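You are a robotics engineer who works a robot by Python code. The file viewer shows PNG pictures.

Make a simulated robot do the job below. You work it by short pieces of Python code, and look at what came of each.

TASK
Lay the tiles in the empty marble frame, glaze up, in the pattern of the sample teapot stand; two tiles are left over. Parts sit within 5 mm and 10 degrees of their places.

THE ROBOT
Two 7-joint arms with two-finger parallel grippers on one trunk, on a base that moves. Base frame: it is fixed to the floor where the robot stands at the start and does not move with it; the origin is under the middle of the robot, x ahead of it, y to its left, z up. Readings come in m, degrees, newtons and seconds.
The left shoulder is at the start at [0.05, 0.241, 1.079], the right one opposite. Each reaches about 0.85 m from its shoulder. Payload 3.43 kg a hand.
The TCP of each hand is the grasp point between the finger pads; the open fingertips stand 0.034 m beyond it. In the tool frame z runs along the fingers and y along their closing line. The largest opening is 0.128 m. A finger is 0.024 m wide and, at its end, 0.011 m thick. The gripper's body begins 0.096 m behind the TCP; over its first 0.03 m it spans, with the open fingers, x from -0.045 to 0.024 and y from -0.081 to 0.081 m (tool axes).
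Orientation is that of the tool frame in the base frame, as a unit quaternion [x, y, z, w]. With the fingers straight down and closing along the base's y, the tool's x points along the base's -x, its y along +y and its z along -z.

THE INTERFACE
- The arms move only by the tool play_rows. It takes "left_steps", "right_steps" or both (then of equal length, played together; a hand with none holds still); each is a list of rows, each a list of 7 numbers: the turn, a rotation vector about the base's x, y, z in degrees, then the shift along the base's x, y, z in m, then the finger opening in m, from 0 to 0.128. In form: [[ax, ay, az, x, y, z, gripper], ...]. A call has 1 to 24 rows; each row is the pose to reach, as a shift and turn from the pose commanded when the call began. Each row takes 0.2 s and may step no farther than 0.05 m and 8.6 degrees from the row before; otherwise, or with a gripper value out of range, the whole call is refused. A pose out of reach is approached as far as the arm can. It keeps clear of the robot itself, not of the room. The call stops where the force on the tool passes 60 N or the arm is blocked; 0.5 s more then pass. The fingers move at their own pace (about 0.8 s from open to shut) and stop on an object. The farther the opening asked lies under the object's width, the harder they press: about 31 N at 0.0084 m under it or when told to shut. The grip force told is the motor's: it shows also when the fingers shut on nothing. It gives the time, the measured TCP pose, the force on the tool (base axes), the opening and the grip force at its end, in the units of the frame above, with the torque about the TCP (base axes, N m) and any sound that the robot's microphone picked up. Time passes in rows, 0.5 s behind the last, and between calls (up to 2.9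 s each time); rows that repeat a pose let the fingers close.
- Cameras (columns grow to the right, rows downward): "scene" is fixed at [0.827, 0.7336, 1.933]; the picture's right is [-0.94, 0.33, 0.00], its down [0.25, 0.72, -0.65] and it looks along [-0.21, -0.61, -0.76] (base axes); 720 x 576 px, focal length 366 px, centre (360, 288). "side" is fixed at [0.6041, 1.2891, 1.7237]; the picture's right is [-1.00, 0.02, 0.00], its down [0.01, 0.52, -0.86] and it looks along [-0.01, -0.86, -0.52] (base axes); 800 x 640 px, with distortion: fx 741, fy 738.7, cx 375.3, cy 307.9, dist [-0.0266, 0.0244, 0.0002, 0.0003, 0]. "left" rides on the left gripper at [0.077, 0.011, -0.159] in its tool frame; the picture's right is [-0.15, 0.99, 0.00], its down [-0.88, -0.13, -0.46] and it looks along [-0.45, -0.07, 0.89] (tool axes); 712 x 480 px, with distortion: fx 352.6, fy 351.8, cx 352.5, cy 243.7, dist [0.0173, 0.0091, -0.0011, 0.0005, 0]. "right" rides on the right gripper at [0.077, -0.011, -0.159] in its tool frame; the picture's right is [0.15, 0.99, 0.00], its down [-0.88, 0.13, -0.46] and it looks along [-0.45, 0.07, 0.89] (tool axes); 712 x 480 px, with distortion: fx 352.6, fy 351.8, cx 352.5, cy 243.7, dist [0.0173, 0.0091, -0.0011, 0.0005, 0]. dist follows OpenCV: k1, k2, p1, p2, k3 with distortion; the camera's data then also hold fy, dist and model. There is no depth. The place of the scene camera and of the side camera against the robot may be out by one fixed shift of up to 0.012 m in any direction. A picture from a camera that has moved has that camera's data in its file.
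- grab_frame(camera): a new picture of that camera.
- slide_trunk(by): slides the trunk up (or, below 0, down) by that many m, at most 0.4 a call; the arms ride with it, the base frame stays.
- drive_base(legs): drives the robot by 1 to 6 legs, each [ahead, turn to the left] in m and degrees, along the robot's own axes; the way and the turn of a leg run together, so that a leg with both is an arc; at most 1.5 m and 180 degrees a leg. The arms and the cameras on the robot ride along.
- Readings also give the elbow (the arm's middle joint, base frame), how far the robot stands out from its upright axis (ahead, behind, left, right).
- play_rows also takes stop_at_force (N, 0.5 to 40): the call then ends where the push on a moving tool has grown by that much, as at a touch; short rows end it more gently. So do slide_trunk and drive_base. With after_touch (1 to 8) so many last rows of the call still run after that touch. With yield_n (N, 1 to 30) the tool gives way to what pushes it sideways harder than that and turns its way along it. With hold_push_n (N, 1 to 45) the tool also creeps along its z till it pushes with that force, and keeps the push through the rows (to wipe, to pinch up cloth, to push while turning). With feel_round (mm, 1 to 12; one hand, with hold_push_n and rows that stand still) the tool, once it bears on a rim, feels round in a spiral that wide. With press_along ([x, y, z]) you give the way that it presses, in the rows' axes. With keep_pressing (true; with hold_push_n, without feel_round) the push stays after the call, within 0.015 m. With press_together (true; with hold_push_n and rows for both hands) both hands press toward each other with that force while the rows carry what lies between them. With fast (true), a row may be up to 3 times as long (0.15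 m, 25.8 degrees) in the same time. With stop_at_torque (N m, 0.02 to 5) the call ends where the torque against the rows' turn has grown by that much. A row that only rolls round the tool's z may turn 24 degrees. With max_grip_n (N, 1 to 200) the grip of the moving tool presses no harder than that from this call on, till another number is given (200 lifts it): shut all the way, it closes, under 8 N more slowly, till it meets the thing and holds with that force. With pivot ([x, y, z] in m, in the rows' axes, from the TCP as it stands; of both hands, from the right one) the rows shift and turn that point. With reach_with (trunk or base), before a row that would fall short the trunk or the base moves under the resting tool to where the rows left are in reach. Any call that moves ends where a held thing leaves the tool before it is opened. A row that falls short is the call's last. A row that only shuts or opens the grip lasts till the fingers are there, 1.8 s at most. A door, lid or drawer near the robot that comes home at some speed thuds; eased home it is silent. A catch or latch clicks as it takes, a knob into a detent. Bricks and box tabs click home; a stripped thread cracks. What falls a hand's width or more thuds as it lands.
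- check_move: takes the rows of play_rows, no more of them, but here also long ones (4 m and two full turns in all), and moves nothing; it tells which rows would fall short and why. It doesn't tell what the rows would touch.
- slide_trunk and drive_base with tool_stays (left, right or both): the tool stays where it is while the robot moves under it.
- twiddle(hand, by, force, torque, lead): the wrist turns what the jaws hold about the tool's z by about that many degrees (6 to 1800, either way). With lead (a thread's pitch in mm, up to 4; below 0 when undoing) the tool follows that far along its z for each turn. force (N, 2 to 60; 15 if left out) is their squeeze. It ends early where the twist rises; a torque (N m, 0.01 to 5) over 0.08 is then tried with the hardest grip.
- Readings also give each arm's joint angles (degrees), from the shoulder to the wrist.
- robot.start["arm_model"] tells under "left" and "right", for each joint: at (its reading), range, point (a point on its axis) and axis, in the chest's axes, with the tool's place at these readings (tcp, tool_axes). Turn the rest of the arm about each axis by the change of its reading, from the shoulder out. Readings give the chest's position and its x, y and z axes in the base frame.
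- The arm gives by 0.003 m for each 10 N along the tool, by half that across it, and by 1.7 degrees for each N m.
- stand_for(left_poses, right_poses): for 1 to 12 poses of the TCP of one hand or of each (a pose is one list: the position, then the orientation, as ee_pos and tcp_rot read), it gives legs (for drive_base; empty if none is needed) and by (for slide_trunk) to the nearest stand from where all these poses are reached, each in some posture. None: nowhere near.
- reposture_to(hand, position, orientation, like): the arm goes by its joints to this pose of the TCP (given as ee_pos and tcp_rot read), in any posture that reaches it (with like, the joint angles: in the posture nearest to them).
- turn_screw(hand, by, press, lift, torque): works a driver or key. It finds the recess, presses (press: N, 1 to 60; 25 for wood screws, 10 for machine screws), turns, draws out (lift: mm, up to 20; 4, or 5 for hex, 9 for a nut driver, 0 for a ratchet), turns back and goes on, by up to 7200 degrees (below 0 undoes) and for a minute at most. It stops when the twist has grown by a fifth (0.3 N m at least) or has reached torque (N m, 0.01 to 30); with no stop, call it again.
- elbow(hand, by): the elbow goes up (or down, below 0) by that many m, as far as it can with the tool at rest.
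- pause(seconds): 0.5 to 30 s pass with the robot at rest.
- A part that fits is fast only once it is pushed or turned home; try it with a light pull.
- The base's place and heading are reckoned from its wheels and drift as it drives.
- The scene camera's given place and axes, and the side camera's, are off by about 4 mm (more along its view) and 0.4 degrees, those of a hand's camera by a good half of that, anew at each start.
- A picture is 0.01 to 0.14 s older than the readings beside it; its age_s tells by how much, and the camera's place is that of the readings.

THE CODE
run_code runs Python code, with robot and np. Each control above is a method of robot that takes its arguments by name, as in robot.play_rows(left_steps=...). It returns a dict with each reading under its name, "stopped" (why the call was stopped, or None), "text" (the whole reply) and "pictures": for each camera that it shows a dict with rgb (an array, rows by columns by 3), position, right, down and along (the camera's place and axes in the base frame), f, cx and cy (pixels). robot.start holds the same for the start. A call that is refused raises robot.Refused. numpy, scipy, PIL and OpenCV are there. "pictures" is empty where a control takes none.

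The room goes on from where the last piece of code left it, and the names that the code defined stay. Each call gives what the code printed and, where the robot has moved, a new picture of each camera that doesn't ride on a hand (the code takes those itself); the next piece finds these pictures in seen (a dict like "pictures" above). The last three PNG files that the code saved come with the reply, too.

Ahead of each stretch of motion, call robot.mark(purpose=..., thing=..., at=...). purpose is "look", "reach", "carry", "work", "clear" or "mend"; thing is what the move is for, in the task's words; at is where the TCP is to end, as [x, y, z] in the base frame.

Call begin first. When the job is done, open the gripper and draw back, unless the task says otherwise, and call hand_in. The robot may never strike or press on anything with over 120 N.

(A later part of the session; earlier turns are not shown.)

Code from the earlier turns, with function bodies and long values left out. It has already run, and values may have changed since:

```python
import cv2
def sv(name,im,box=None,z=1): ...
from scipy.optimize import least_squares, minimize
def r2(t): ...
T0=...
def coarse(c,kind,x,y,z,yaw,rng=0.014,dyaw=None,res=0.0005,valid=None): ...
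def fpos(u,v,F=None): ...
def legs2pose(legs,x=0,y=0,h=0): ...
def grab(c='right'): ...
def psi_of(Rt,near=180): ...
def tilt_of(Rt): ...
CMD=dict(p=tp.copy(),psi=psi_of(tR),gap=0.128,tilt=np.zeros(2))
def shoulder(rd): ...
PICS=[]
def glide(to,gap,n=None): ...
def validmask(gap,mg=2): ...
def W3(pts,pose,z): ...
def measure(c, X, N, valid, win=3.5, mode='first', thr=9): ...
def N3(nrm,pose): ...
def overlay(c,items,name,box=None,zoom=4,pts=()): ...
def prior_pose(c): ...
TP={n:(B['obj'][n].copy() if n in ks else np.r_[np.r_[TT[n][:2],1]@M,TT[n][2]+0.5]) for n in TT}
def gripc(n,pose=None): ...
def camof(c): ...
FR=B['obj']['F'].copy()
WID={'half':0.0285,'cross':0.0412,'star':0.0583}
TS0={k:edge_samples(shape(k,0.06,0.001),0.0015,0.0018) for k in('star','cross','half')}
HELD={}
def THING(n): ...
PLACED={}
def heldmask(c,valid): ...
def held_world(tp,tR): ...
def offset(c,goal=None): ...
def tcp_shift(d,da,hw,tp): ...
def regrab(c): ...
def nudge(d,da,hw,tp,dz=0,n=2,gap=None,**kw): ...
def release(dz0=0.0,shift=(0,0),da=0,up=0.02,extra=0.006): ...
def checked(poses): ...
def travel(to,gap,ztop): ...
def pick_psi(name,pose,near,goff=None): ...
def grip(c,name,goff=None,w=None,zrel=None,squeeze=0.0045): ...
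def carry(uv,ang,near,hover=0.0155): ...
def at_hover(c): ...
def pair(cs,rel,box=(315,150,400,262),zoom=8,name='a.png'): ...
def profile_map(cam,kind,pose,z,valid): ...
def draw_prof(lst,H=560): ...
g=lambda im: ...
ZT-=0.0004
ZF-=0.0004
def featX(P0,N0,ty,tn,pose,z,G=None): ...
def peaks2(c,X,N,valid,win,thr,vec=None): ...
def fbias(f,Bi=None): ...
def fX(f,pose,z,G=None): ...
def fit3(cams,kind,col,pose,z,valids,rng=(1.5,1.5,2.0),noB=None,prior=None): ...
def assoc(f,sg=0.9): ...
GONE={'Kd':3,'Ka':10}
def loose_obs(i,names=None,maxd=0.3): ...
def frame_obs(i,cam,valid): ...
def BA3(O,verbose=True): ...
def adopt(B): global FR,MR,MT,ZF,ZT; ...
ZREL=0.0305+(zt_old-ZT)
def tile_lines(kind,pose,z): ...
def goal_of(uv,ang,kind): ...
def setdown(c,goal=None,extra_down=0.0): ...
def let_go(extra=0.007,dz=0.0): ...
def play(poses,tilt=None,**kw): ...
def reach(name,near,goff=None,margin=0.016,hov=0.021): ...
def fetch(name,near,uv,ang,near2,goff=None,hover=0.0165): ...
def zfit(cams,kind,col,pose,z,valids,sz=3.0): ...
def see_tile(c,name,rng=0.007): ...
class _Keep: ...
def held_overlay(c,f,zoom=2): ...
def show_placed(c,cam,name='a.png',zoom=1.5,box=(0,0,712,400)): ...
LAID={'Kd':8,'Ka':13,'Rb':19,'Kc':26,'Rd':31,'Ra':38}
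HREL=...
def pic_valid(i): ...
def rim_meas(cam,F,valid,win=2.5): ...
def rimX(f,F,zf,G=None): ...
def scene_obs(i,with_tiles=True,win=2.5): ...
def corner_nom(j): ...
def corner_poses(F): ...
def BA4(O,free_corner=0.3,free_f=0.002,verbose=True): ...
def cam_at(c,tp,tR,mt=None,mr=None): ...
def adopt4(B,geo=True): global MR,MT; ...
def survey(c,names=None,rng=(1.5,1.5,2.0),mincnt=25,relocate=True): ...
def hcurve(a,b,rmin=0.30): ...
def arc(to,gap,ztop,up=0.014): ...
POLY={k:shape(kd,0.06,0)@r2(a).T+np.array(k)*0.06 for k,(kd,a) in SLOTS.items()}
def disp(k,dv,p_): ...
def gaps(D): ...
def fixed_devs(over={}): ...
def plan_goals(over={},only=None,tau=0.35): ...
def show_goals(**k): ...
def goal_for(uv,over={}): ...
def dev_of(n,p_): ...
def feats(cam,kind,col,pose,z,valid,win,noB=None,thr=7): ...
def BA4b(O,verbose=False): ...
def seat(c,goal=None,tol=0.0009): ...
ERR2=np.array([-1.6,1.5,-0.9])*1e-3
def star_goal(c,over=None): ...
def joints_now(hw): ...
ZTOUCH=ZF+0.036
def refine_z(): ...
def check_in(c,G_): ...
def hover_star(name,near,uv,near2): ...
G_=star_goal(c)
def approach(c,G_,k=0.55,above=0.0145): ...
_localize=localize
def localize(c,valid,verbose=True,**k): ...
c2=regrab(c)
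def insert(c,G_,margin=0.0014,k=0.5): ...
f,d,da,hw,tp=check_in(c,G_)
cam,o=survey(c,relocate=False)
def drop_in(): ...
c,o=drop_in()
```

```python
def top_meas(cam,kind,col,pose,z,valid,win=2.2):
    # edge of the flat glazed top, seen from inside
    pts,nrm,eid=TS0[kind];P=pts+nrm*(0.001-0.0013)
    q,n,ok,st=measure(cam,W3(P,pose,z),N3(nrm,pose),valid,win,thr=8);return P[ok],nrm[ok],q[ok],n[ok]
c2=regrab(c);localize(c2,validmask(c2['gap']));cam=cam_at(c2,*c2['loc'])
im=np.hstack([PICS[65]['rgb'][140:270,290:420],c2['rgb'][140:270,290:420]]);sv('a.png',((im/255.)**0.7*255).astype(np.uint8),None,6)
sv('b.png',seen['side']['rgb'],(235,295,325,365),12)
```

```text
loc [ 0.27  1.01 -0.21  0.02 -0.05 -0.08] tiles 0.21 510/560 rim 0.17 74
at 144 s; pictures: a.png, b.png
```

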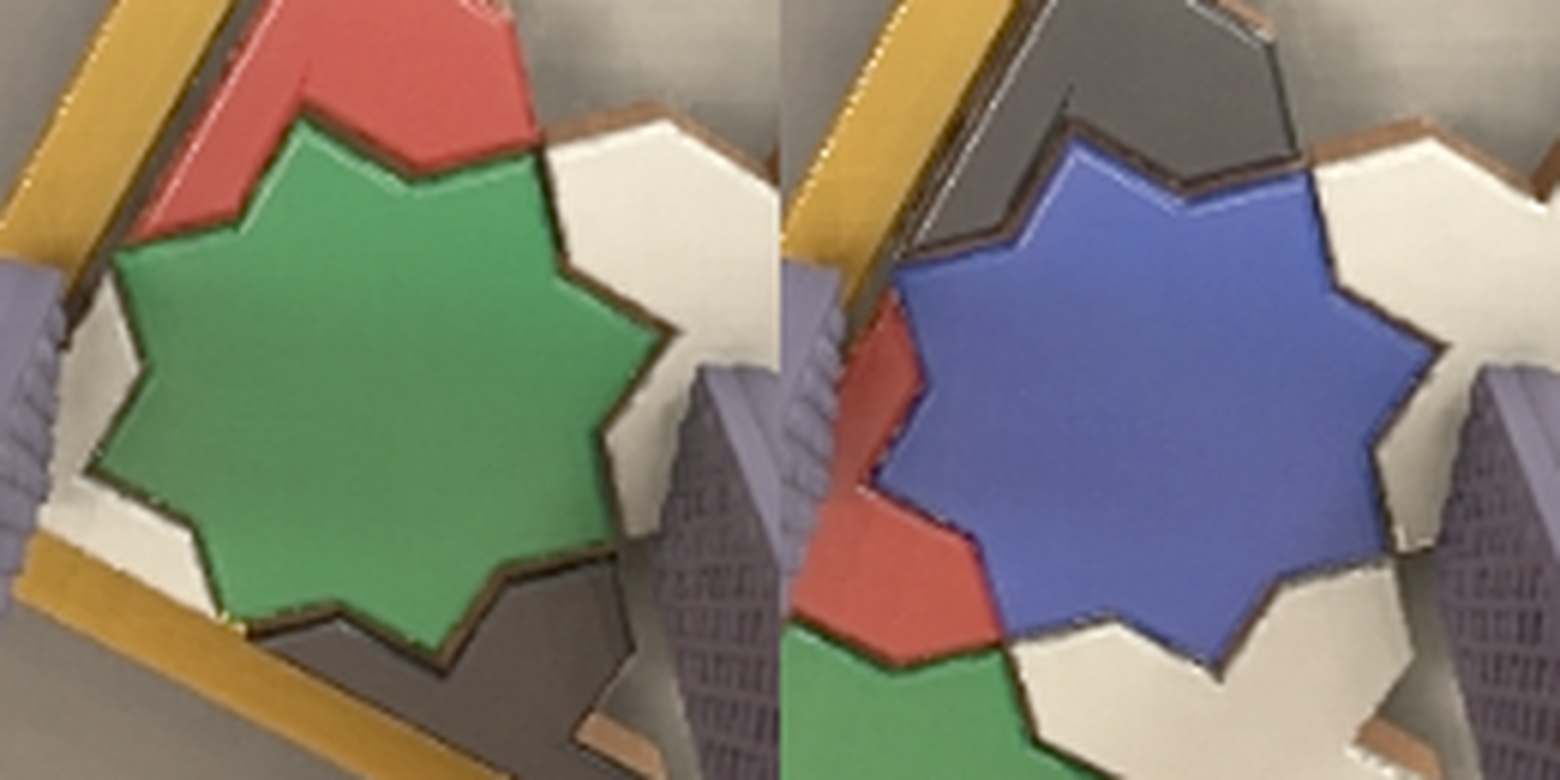

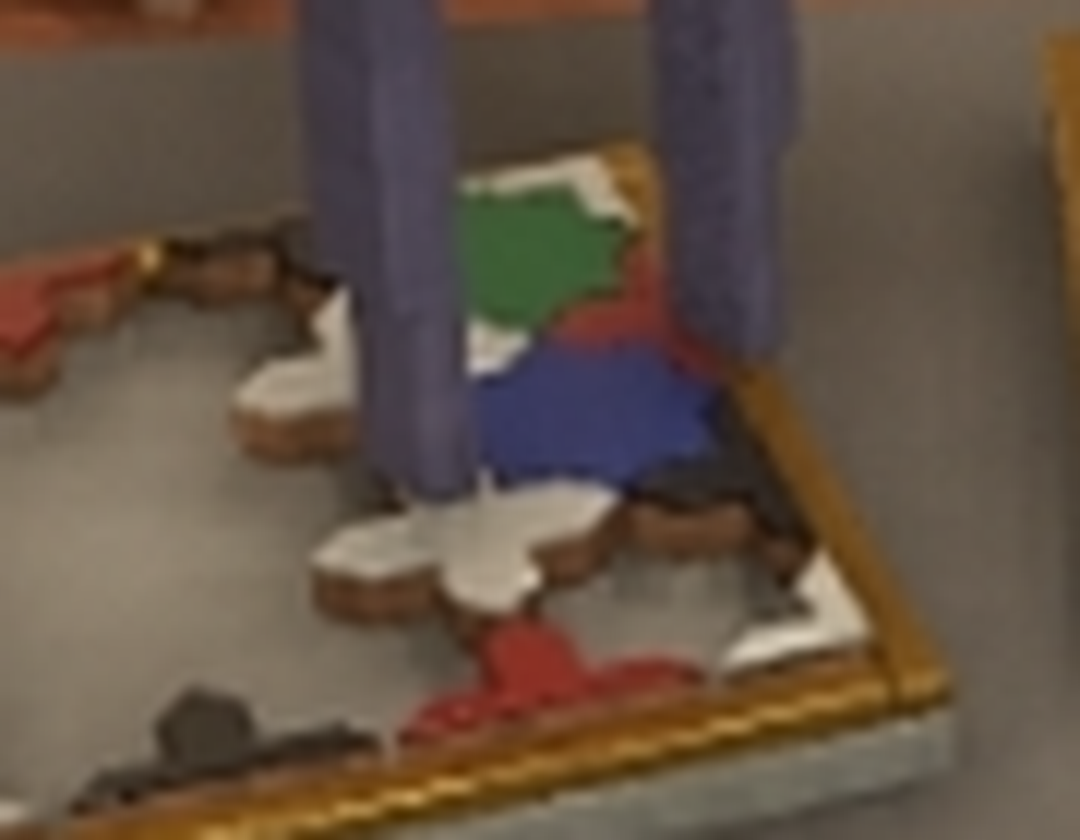

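```python
def update_moved(o,thr=0.35):
    for n,f in o.items():
        D=PLACED[n]
        if D['kind']=='star': continue
        if f['cnt']>33 and f['cnt']>0.88*f['tot'] and f['sd'][:2].max()<0.2:
            if 'good' not in D: D['good']=D['pose']=f['fp'].copy();continue
            dv=abs(f['fp']-D['good'])*[1e3,1e3,0.5]
            if dv.max()>thr: print('  moved',n,dev_of(n,D['good']),'->',dev_of(n,f['fp']));D['good']=D['pose']=f['fp'].copy()
update_moved(o);PLACED['Rc'].pop('good',None)
c,o=hover_star('Bb',136,(0,1),134);update_moved(o)
G_=goal_for((0,1));d,da,hw,tp=offset(c,G_);print('e',np.round((tp-CMD['p']-ERR2)*1e3,2),'least joint now %.2f'%joints_now(hw))
```

```text
moved Kb [-0.51 -0.65 -0.08] -> [-1.27  0.05  0.04]
#72 t=146.1 err=[-3.6 -0.3 -1.5] dpsi=-0.01 tilt=[ 0.24 -0.25] F=[0.1, -0.5, -0.1] gap=0.0687 grip=0.0
Bb moved [ 0.2 -1.   0.2] 104/107
pick correction mm [  2.    0.9 -19.5] deg 0.29
#73 t=147.7 err=[-2.9  0.3  0.5] dpsi=-0.04 tilt=[0.26 0.17] F=[0.0, -0.1, 0.6] gap=0.0528 grip=15.6
in hand [   0.2    -0.57 -112.2 ] z -32.0 rms 0.19 94/96 sd [0.06 0.08 0.19]
#74 t=149.7 err=[-2.8 -0.7  1.8] dpsi=0.25 tilt=[ 0.13 -0.  ] F=[-0.2, 1.0, -0.5] gap=0.0528 grip=15.9
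at hover [   0.27   -0.53 -112.26] z -32.0 rms 0.23 93/96 sd [0.06 0.09 0.19]
both [   0.24   -0.55 -112.22] z -32.0 rms 0.22 187/192 sd [0.04 0.06 0.14]
held z -32.02 -> -32.61
 dev  Rb(-0.7 0.3 -0.1|36/39) Kb(-0.5 -0.5 -0.2|56/64) Wa(-1.0 -0.8 0.5|29/30) Rc(0.8 0.0 0.8|28/33) Ga(-1.7 0.0 0.5|25/26) Ba(-0.6 -1.0 -0.6|38/43)
goal [-0.97 -0.33  0.33] least joint 1.05
loc [-1.08  1.03  0.35  0.03 -0.01  0.04] tiles 0.25 245/297 rim 0.38 55
to go mm [  1.28   0.59 -19.42] deg 0.12 (frame axes [1.41 0.08] )
e [-2.25 -1.19  3.  ] least joint now -0.32
at 150 s; pictures: scene, side, a.png
```

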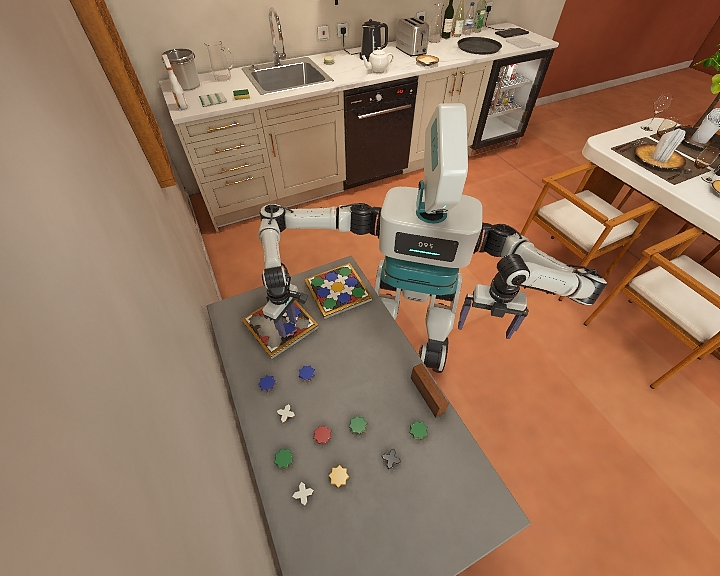

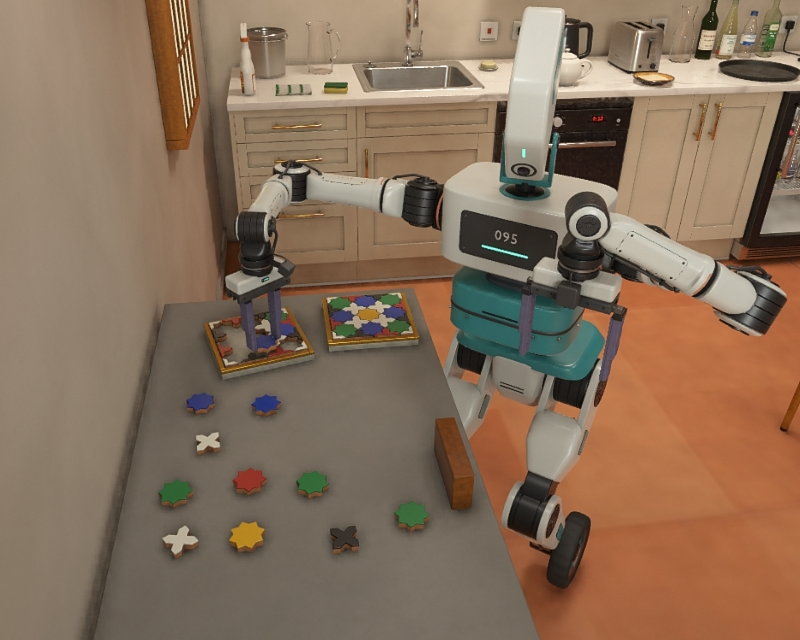

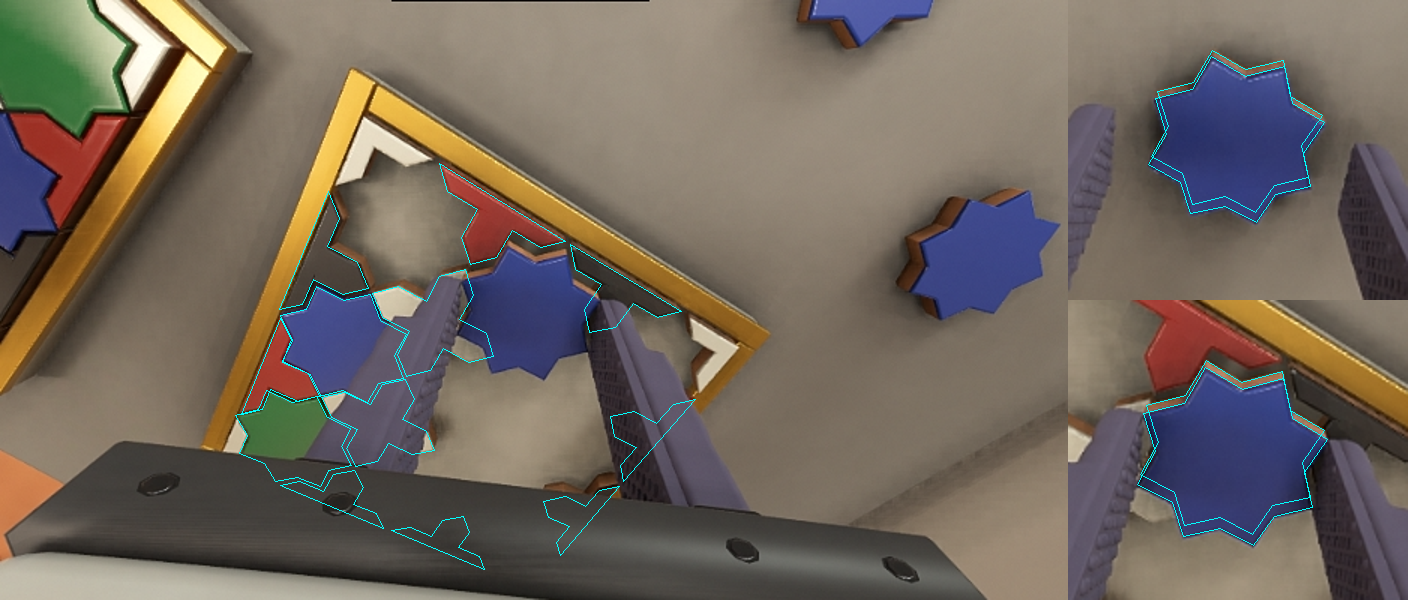

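```python
PLACED['Kb']['good']=PLACED['Kb']['pose']=np.array([-0.0905,0.0294,-0.1]);PLACED['Rc']['good']=PLACED['Rc']['pose']=np.array([-0.0899,-0.0295,0.])
_feats2=feats
def feats(cam,kind,col,pose,z,valid,win,noB=None,thr=7):
    f=_feats2(cam,kind,col,pose,z,valid,win,noB,thr)
    if noB is not None and kind!='star' and len(f['u']):
        Q=((f['P0']+f['N0']*0.004)@r2(pose[2]).T+pose[:2]-FR[:2])@r2(FR[2]);k=np.ones(len(Q),bool)
        for D in PLACED.values():
            if D['kind']=='star':
                P=(POLY[tuple(D['uv'])]*1e3).astype(np.float32);k&=np.array([cv2.pointPolygonTest(P,(float(a),float(b)),False)<0 for a,b in Q*1e3])
        f={a:(b[k] if isinstance(b,np.ndarray) else b) for a,b in f.items()}
    return f
G_=goal_for((0,1))
c=approach(c,G_,k=0.6);d,da,hw,tp=offset(c,G_);print('e',np.round((tp-CMD['p']-ERR2)*1e3,2),'least joint now %.2f'%joints_now(hw))
```

```text
goal [-0.97 -0.33  0.33] least joint 1.05
loc [-1.07  1.06  0.41  0.01 -0.    0.04] tiles 0.19 254/273 rim 0.35 55
to go mm [  1.27   0.58 -19.47] deg 0.12 (frame axes [1.39 0.07] )
e [-2.24 -1.16  3.06]
#75 t=150.7 err=[-3.4  0.  -0.6] dpsi=0.19 tilt=[ 0.17 -0.04] F=[-0.1, 0.4, -0.3] gap=0.0528 grip=15.3
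loc [-0.43  0.9   0.03  0.01  0.   -0.02] tiles 0.18 211/226 rim 0.34 53
to go mm [  1.31   0.17 -13.59] deg 0.15 (frame axes [ 1.28 -0.33] )
e [-2.24 -0.57  0.35] least joint now -0.18
at 151 s; pictures: scene, side
```

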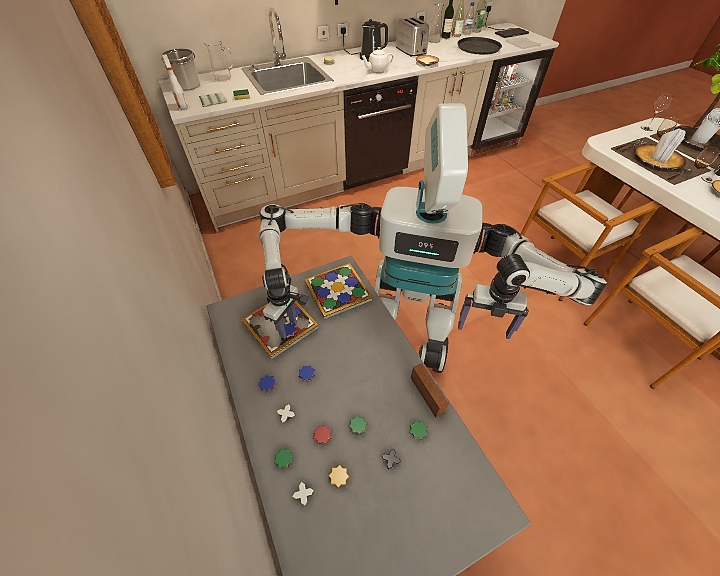

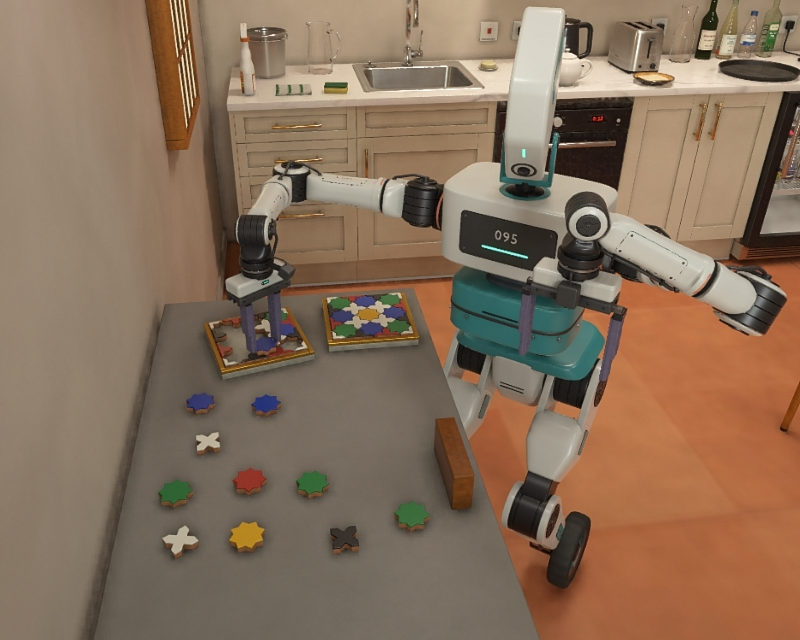

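```python
c=nudge(np.array([0.0007,0.0,0]),da,hw,tp,dz=0.0001,n=2);d,da,hw,tp=offset(c,G_);j=joints_now(hw);print('e',np.round((tp-CMD['p']-ERR2)*1e3,2),'least joint now %.2f'%j)
if j>0.25:
    ERR2=np.array([-2.5,1.2,-0.9])*1e-3
    c=insert(c,G_,k=0.3);f,d,da,hw,tp=check_in(c,G_);cam=cam_at(c,*c['loc']);overlay(cam,[],'a.png',box=(260,110,460,290),zoom=4)
```

```text
#76 t=151.3 err=[-3.4 -0.4 -0.2] dpsi=0.06 tilt=[ 0.09 -0.01] F=[-0.9, 0.2, -1.2] gap=0.0528 grip=15.1
loc [ 0.15  1.09 -0.38  0.    0.01 -0.02] tiles 0.17 228/245 rim 0.36 54
to go mm [  0.07   0.43 -13.67] deg 0.14 (frame axes [0.22 0.38] )
e [-1.66 -0.84  0.33] least joint now 0.88
loc [ 0.15  1.09 -0.38  0.    0.01 -0.02] tiles 0.17 228/244 rim 0.36 54
to go mm [  0.07   0.43 -13.67] deg 0.14 (frame axes [0.22 0.38] )
e [-0.76 -0.54  0.33]
#77 t=152.8 err=[-3.4  0.1  0.8] dpsi=-0.16 tilt=[ 0.09 -0.02] F=[0.9, -0.1, -0.5] gap=0.0528 grip=15.2
inserted [   0.01   -0.4  -112.19] z -32.6 rms 0.53 82/98 sd [0.06 0.1  0.2 ]
  slip [-0.02  0.17  0.07]
loc [-0.33  1.89 -0.42  0.01  0.01  0.02] tiles 0.18 184/201 rim 0.48 52
to go mm [ 0.68 -1.12 -5.83] deg 0.14 (frame axes [ 0.22 -1.29] )
e [-1.22  0.75  1.28] finger gap to tops 2.44 least joint 0.42
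at 153 s; pictures: scene, side, a.png
```

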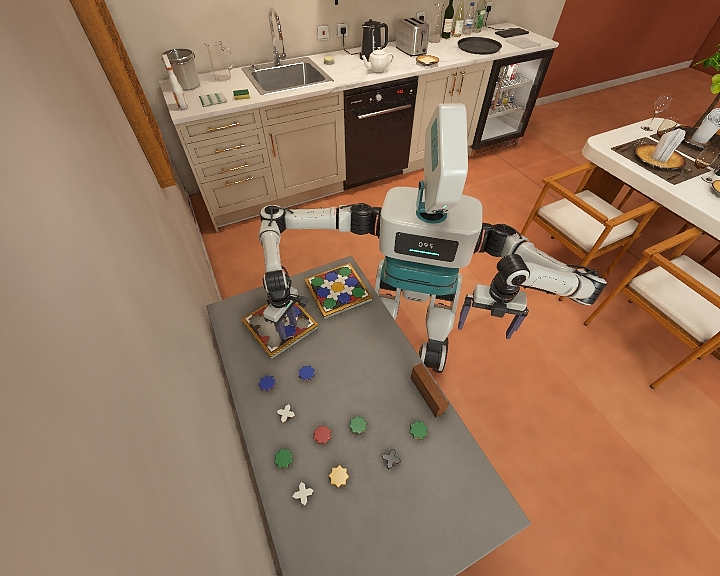

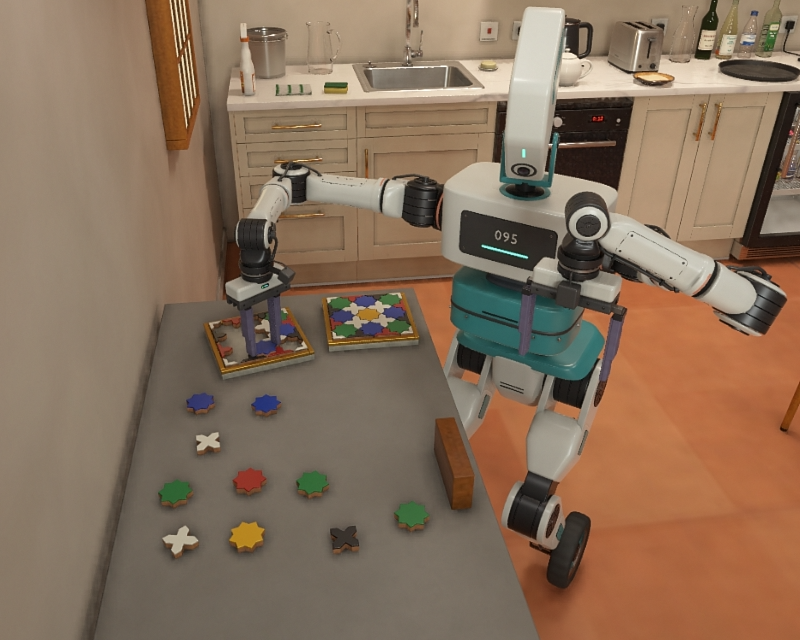

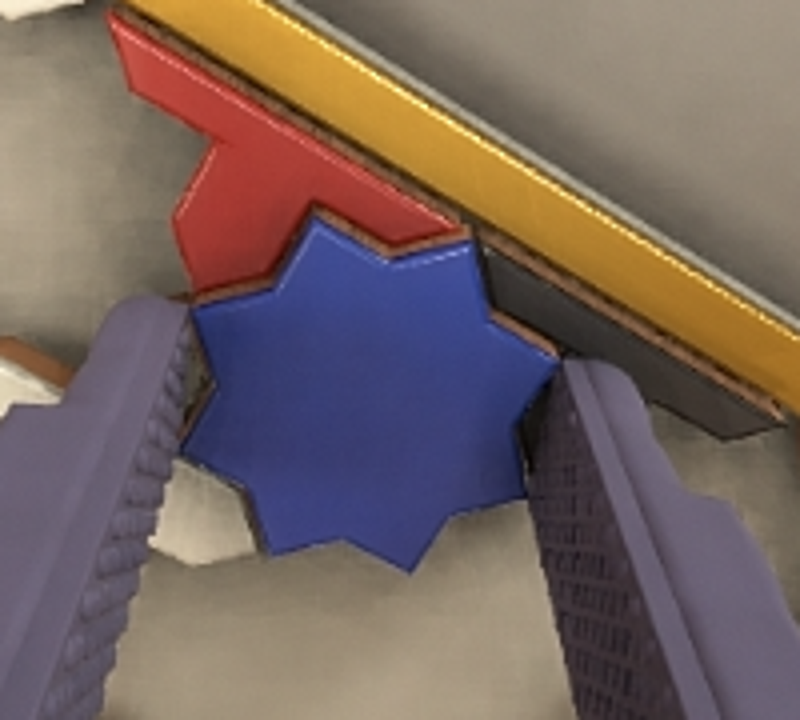

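```python
c,o=drop_in();update_moved(o);G=show_goals()
rd=c['rd'];cur=np.array(rd['robot x, y, heading']);print(cur)
def emu2(st,seq):
    rows=[]
    for (x,y,z,psi) in seq:
        q=cur[:2]+r2(cur[2]-st[2])@(np.array([x,y])-st[:2]);rows.append([0,0,float(psi-st[2]+cur[2]-CMD['psi']),float(q[0]-CMD['p'][0]),float(q[1]-CMD['p'][1]),float(z-CMD['p'][2]),0.06])
    return robot.check_move(right_steps=rows)['text'][:200]
st2=np.array([0.208,0.245,57.]);a0=(*(st2[:2]+r2(st2[2]-cur[2])@(CMD['p'][:2]-cur[:2])),0.93,CMD['psi']+st2[2]-cur[2]);print(a0)
for n,ps,uv,ps2 in [('Wc',103,(.5,-.5),66.6),('Wd',130,(.5,.5),156.6),('Wd',130,(.5,.5),66.6),('Y',90,(0,0),89),('Gd',72,(1,1),89),('Gb',107,(1,-1),89),('Gc',102,(-1,1),89),('Bd',61,(1,0),89),('Bc',74,(0,-1),89),('Bc',74,(0,-1),44)]:
    g=TP[n][:2];f_=fpos(*uv);print(n,np.round(TP[n],3),emu2(st2,[a0,(*g,0.89,ps),(*g,0.84,ps),(*g,0.89,ps),(*((g+f_)/2+[0.05,0]),0.89,(ps+ps2)/2),(*f_,0.89,ps2),(*f_,0.855,ps2)]))
```

```text
#78 t=153.8 err=[-2.9 -0.2  0.8] dpsi=-0.15 tilt=[ 0.07 -0.02] F=[0.1, -0.3, -0.1] gap=0.0607 grip=0.0
loc [-0.3   1.87 -0.39 -0.    0.01  0.02] tiles 0.18 192/205 rim 0.42 50
 dev  Kb(-0.5 -0.7 -0.4|42/45) Ba(-0.5 -1.0 -0.2|33/38) Bb(-0.5 0.4 0.0|71/83)
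height over its place -0.3 +- 0.6 mm
{(-1, 1): ([-0.5, -0.3, -0.3], 1.05), (0, -1): ([-0.0, -0.2, 0.5], 1.31), (0, 0): ([-0.3, -0.2, 0.4], 1.2), (1, -1): ([0.4, 0.2, 0.1], 1.08), (1, 0): ([0.1, 0.2, 0.2], 1.49), (1, 1): ([-0.3, 0.2, 0.1], 1.26), (0.5, -0.5): ([0.0, 0.0, 0.4], 1.38), (0.5, 0.5): ([-0.3, 0.1, 0.2], 1.49)}
[ 0.2535 -0.1446 57.7   ]
(np.float64(0.7903820512195592), np.float64(0.3685125730864903), 0.93, np.float64(133.51056538966526))
Wc [  0.901   0.27  -31.5  ] every row is in reach
Wd [ 0.901  0.502 -4.5  ] every row is in reach
Wd [ 0.901  0.502 -4.5  ] every row is in reach
Y [ 0.798  0.492 23.5  ] every row is in reach
Gd [0.932 0.397 4.5  ] every row is in reach
Gb [ 0.535  0.446 -5.419] every row is in reach
Gc [  0.701   0.375 -10.5  ] every row is in reach
Bd [ 0.939  0.151 -6.5  ] every row is in reach
Bc [0.808 0.157 7.131] every row is in reach
Bc [0.808 0.157 7.131] every row is in reach
at 154 s; pictures: scene, side, a.png
```

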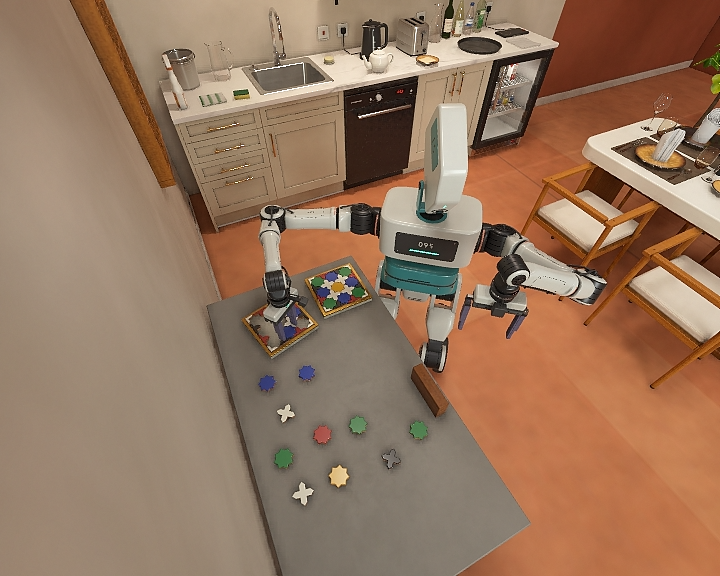

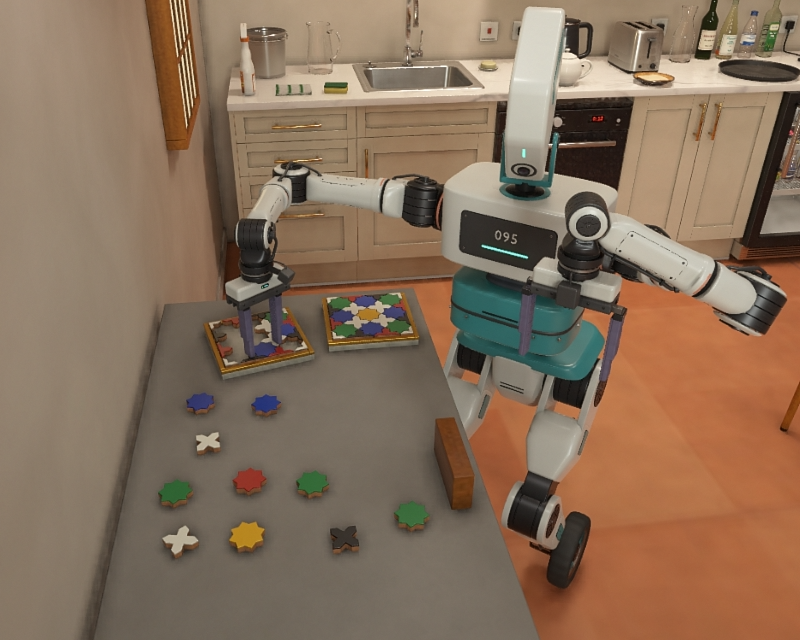

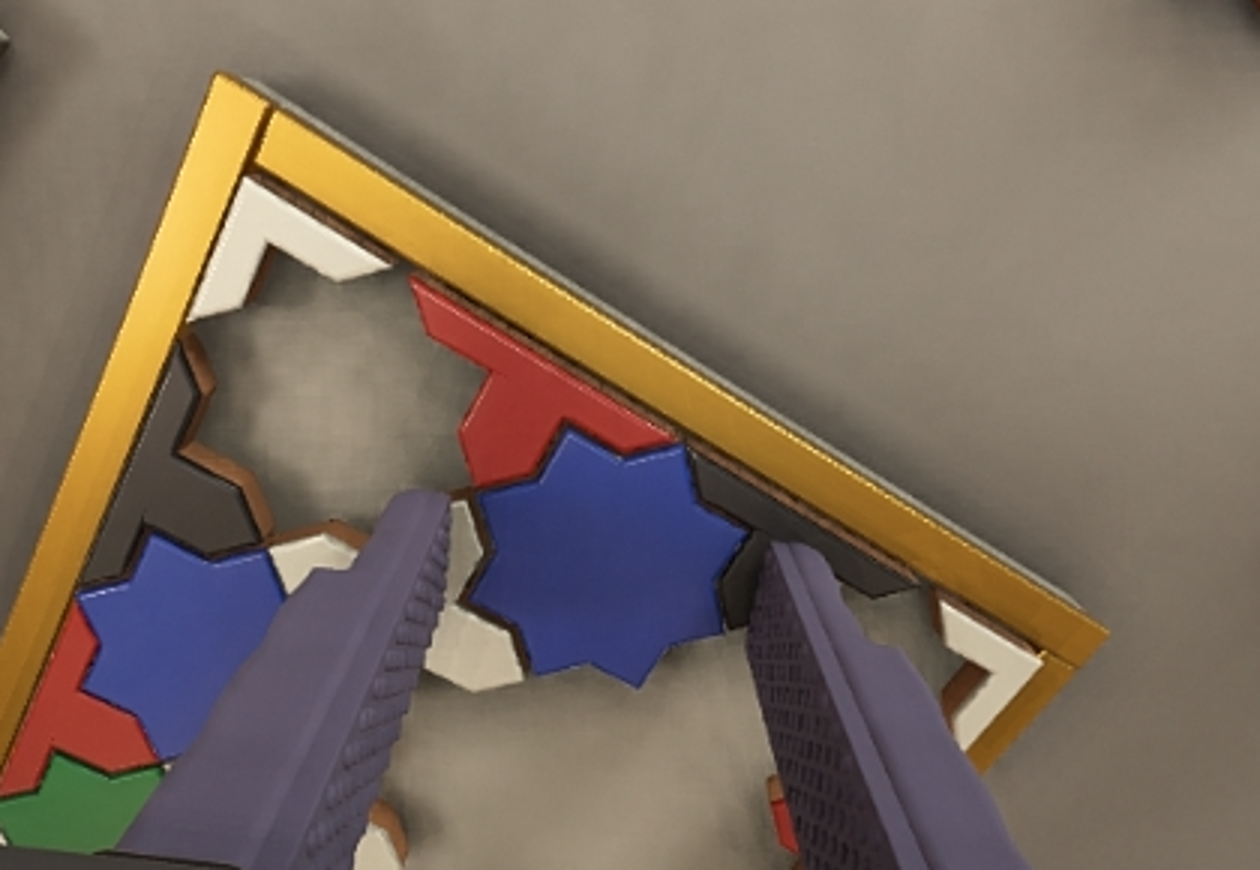

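```python
p0=CMD['p'].copy()
robot.mark(purpose='clear',thing='blue star tile',at=[float(p0[0]),float(p0[1]),0.94])
c=play([(*p0[:2],z,CMD['psi'],g) for z,g in((p0[2]+0.007,CMD['gap']),(p0[2]+0.03,0.059),(0.922,0.0572),(0.94,0.0572))])
cam,o=survey(c);update_moved(o);show_placed(c,cam,'b.png');PRE=c
mk=lambda v:[[0.06,v[0]],[v[1],0],[0.05,st2[2]-cur[2]-v[0]]]
s=least_squares(lambda v:legs2pose(mk(v),*cur)[:2]-st2[:2],[42,0.3]);legs=[[float(a),float(b)] for a,b in mk(s.x)];print(legs)
robot.mark(purpose='reach',thing='white cross tile',at=[float(a0[0]),float(a0[1]),0.94])
r=robot.drive_base(legs=legs);print({k:r[k] for k in('stopped','robot x, y, heading','right_ee_pos','chest position')})
c=grab();c['gap']=r['right_finger_gap'];c['rd']={k:v for k,v in r.items() if k not in('pictures','text')}
tp,tR=prior_pose(c);CMD.update(p=tp.copy(),psi=psi_of(tR,134));c['cmd']=dict(CMD);PICS.append(c);SH=shoulder(r);print(tp,CMD['psi'],tilt_of(tR),SH)
sv('a.png',c['rgb'],None,1.5)
```

```text
#79 t=155.1 err=[-3.  -0.9  0.6] dpsi=-0.03 tilt=[ 0.26 -0.  ] F=[-1.4, 0.2, -0.4] gap=0.0567 grip=0.1
loc [ 0.1   0.92  0.25 -0.02 -0.    0.01] tiles 0.20 416/455 rim 0.21 71
 dev  Kc(0.4 0.4 0.6|97/102) Ra(0.4 0.1 -0.3|70/85) Kb(-0.4 -0.7 0.0|40/45) Wa(-0.8 -0.9 0.6|50/51) Ba(-0.5 -0.9 -0.1|49/51) Bb(-0.6 0.5 0.1|77/84)
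[[0.06, 45.002591242231084], [0.291187124432278, 0.0], [0.05, -45.70259124223109]]
{'stopped': None, 'robot x, y, heading': [0.1991, 0.2458, 57.4], 'right_ee_pos': [0.776, 0.3718, 0.9405], 'chest position': [0.1978, 0.2436, 1.0764]}
[0.7761 0.3718 0.9395] 133.8210722140489 [ 0.1908 -0.0704] [0.428  0.1564]
at 162 s; pictures: scene, side, b.png, a.png
```

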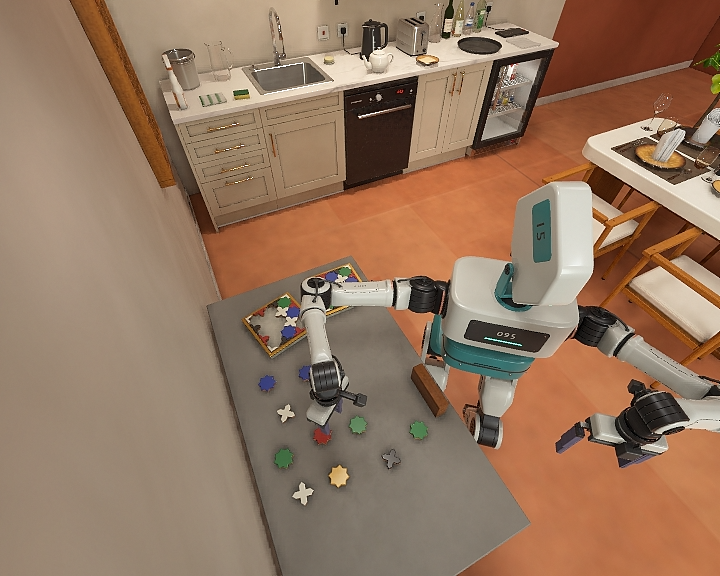

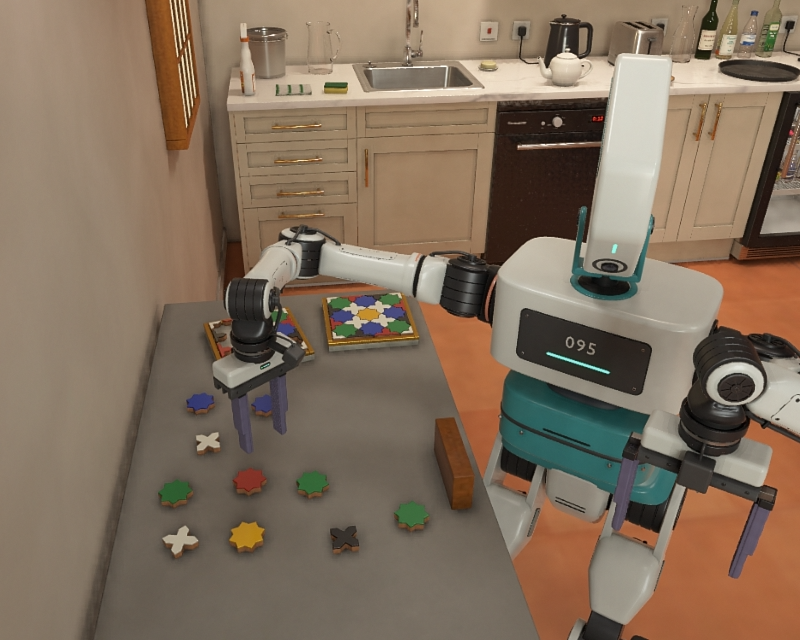

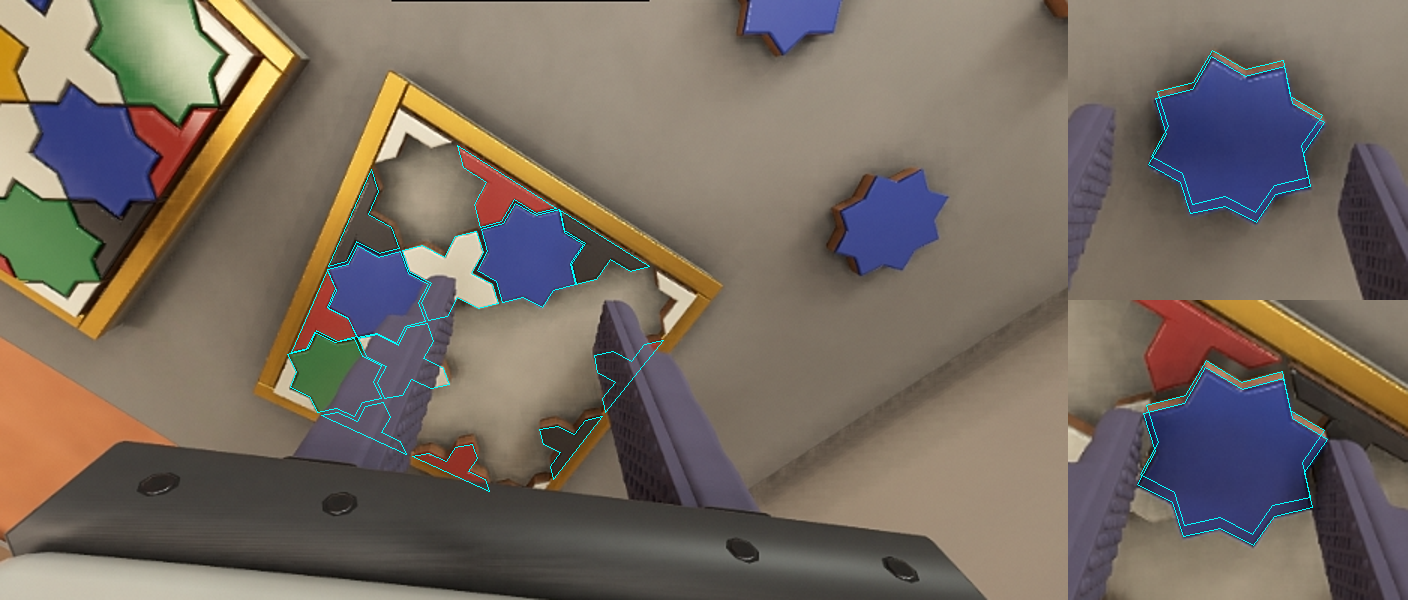

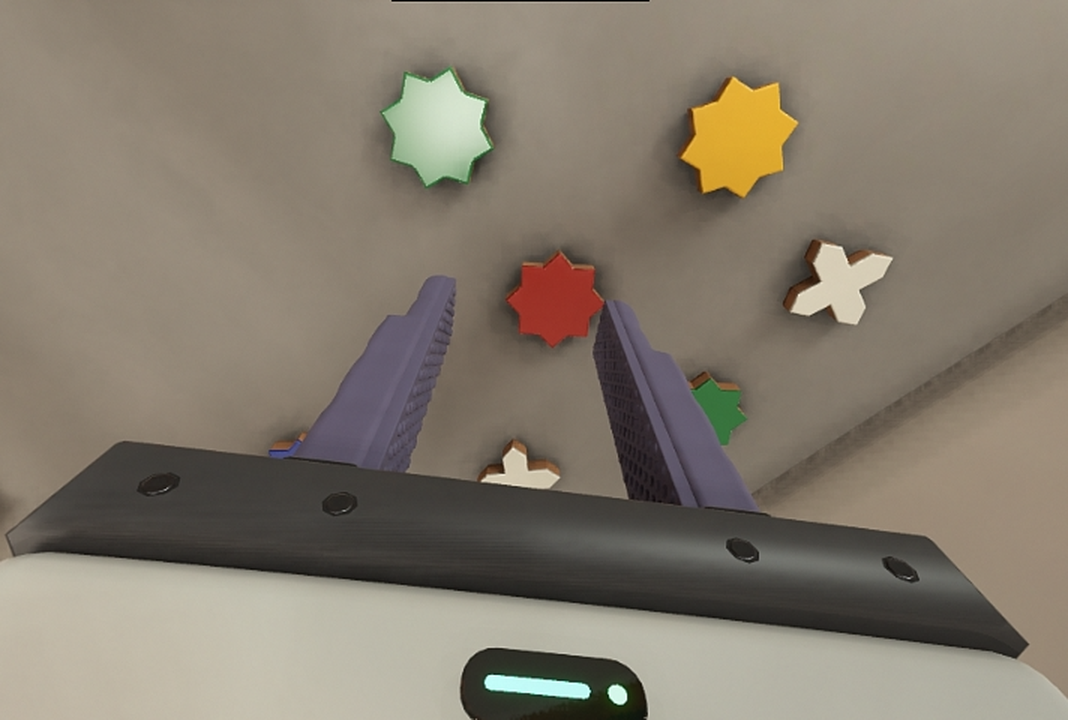

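```python
cam=camof(c);v=validmask(c['gap']);NEW={}
for n in('Gc','Y','xR','Wd'):
    k,col=T0[n][:2];b=coarse(cam,k,*TP[n][:2],ZT,TP[n][2],0.03,8,valid=v);f=fit3(cam,k,col,b[1:],ZT,v,(2,2,3));NEW[n]=f['pose'];print(n,np.round((f['pose']-TP[n])*[1e3,1e3,1],1),f['cnt'],f['tot'])
def rigid(A,Bp):
    a=A.mean(0);b=Bp.mean(0);H=(A-a).T@(Bp-b);th=np.degrees(np.arctan2(H[0,1]-H[1,0],H[0,0]+H[1,1]));return th,b-r2(th)@a
ks=list(NEW);th,t=rigid(np.array([TP[n][:2] for n in ks]),np.array([NEW[n][:2] for n in ks]));print(th,t)
for n in ks: print(np.round((r2(th)@TP[n][:2]+t-NEW[n][:2])*1e3,1))
print('frame would go to',r2(th)@FR[:2]+t,FR)
```

```text
Gc [-0.4  0.8  1.2] 61 72
Y [-1.5 -0.6  0.4] 70 96
xR [-1.   0.3 -0.2] 87 103
Wd [-1.7 -1.1  0.2] 104 112
-0.10265774263078112 [-0.0019  0.0013]
[-0.9 -0.7]
[0.5 0.4]
[-0.3 -0.5]
[0.7 0.8]
frame would go to [ 0.8526 -0.0681] [ 0.8546 -0.0679 21.5977]
at 162 s; pictures: none, as the robot has not moved
```

```python
for n in TP:
    if n not in GONE: TP[n]=NEW[n] if n in NEW else TP[n]+[-0.001,0,0]
FR=FR+[-0.001,0,0];ERR=np.zeros(3);ERR2=np.zeros(3)
def reach_from_above(name,near,margin=0.016,hov=0.021):
    k=T0[name][0];g=gripc(name);ps=pick_psi(name,TP[name],near)
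    poses=checked(glide((*(g-ERR[:2]),ZT+ZREL+hov,ps),WID[k]+margin))
    robot.mark(purpose='reach',thing=THING(name),at=[float(g[0]),float(g[1]),float(ZT+ZREL)])
    c=play(poses);f=see_tile(c,name);assert f['cnt']>0.6*f['tot'];return c,f
c,f=reach_from_above('Wd',131);c=grip(c,'Wd');GONE['Wd']=len(PICS)-1;assert abs(c['gap']-0.0404)<0.002
c=carry((0.5,0.5),0,156,0.018);at_hover(c)
v=heldmask(c,validmask(c['gap']));best=None
for dx in(-4,0,4):
    for dy in(-4,0,4):
        _localize(c,v,wins=(6,4,2.5,2.5),init=[dx,dy,0,0,0,0],verbose=False)
        if best is None or c['locok']>best[0]: best=(c['locok'],c['locv'].copy())
_localize(c,v,wins=(2.5,2.5),init=best[1]);cam,o=survey(c,relocate=False);show_placed(c,cam)
```

```text
#81 t=163.1 err=[ 0.5 -1.1  2.2] dpsi=0.15 tilt=[ 0.06 -0.12] F=[-0.3, -0.4, -0.5] gap=0.0567 grip=0.1
Wd moved [ 2.5 -1.3 -0.2] 128/128
pick correction mm [  2.   -0.1 -23.2] deg -0.34
#82 t=164.4 err=[ 0.2 -1.6  1.9] dpsi=0.05 tilt=[ 0.05 -0.05] F=[-0.1, -0.9, 0.1] gap=0.0404 grip=11.8
in hand [   0.49   -0.58 -134.88] z -30.9 rms 0.15 110/111 sd [0.06 0.07 0.17]
#83 t=168.5 err=[2.  1.1 1.2] dpsi=-0.02 tilt=[-0.05  0.23] F=[0.2, 0.6, -0.3] gap=0.0406 grip=12.3
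at hover [   0.45   -0.6  -135.01] z -30.9 rms 0.17 97/112 sd [0.06 0.08 0.19]
both [   0.47   -0.59 -134.94] z -30.9 rms 0.16 206/222 sd [0.04 0.05 0.13]
loc [ 1.03 -1.24  0.09 -0.01 -0.01  0.09] tiles 0.21 454/479 rim 0.35 114
 dev  Kd(-0.2 -0.7 0.4|66/66) Kc(0.3 0.2 0.4|94/95) Kb(-0.4 -0.7 0.2|34/34) Wa(-0.9 -0.7 0.4|45/45) Wb(-0.7 -0.2 -0.1|61/61) Ga(-1.7 -0.1 -0.5|62/83) Ba(-0.0 -1.4 -0.5|59/72) Bb(-0.3 0.4 -0.0|72/84)
at 169 s; pictures: scene, side, a.png
```

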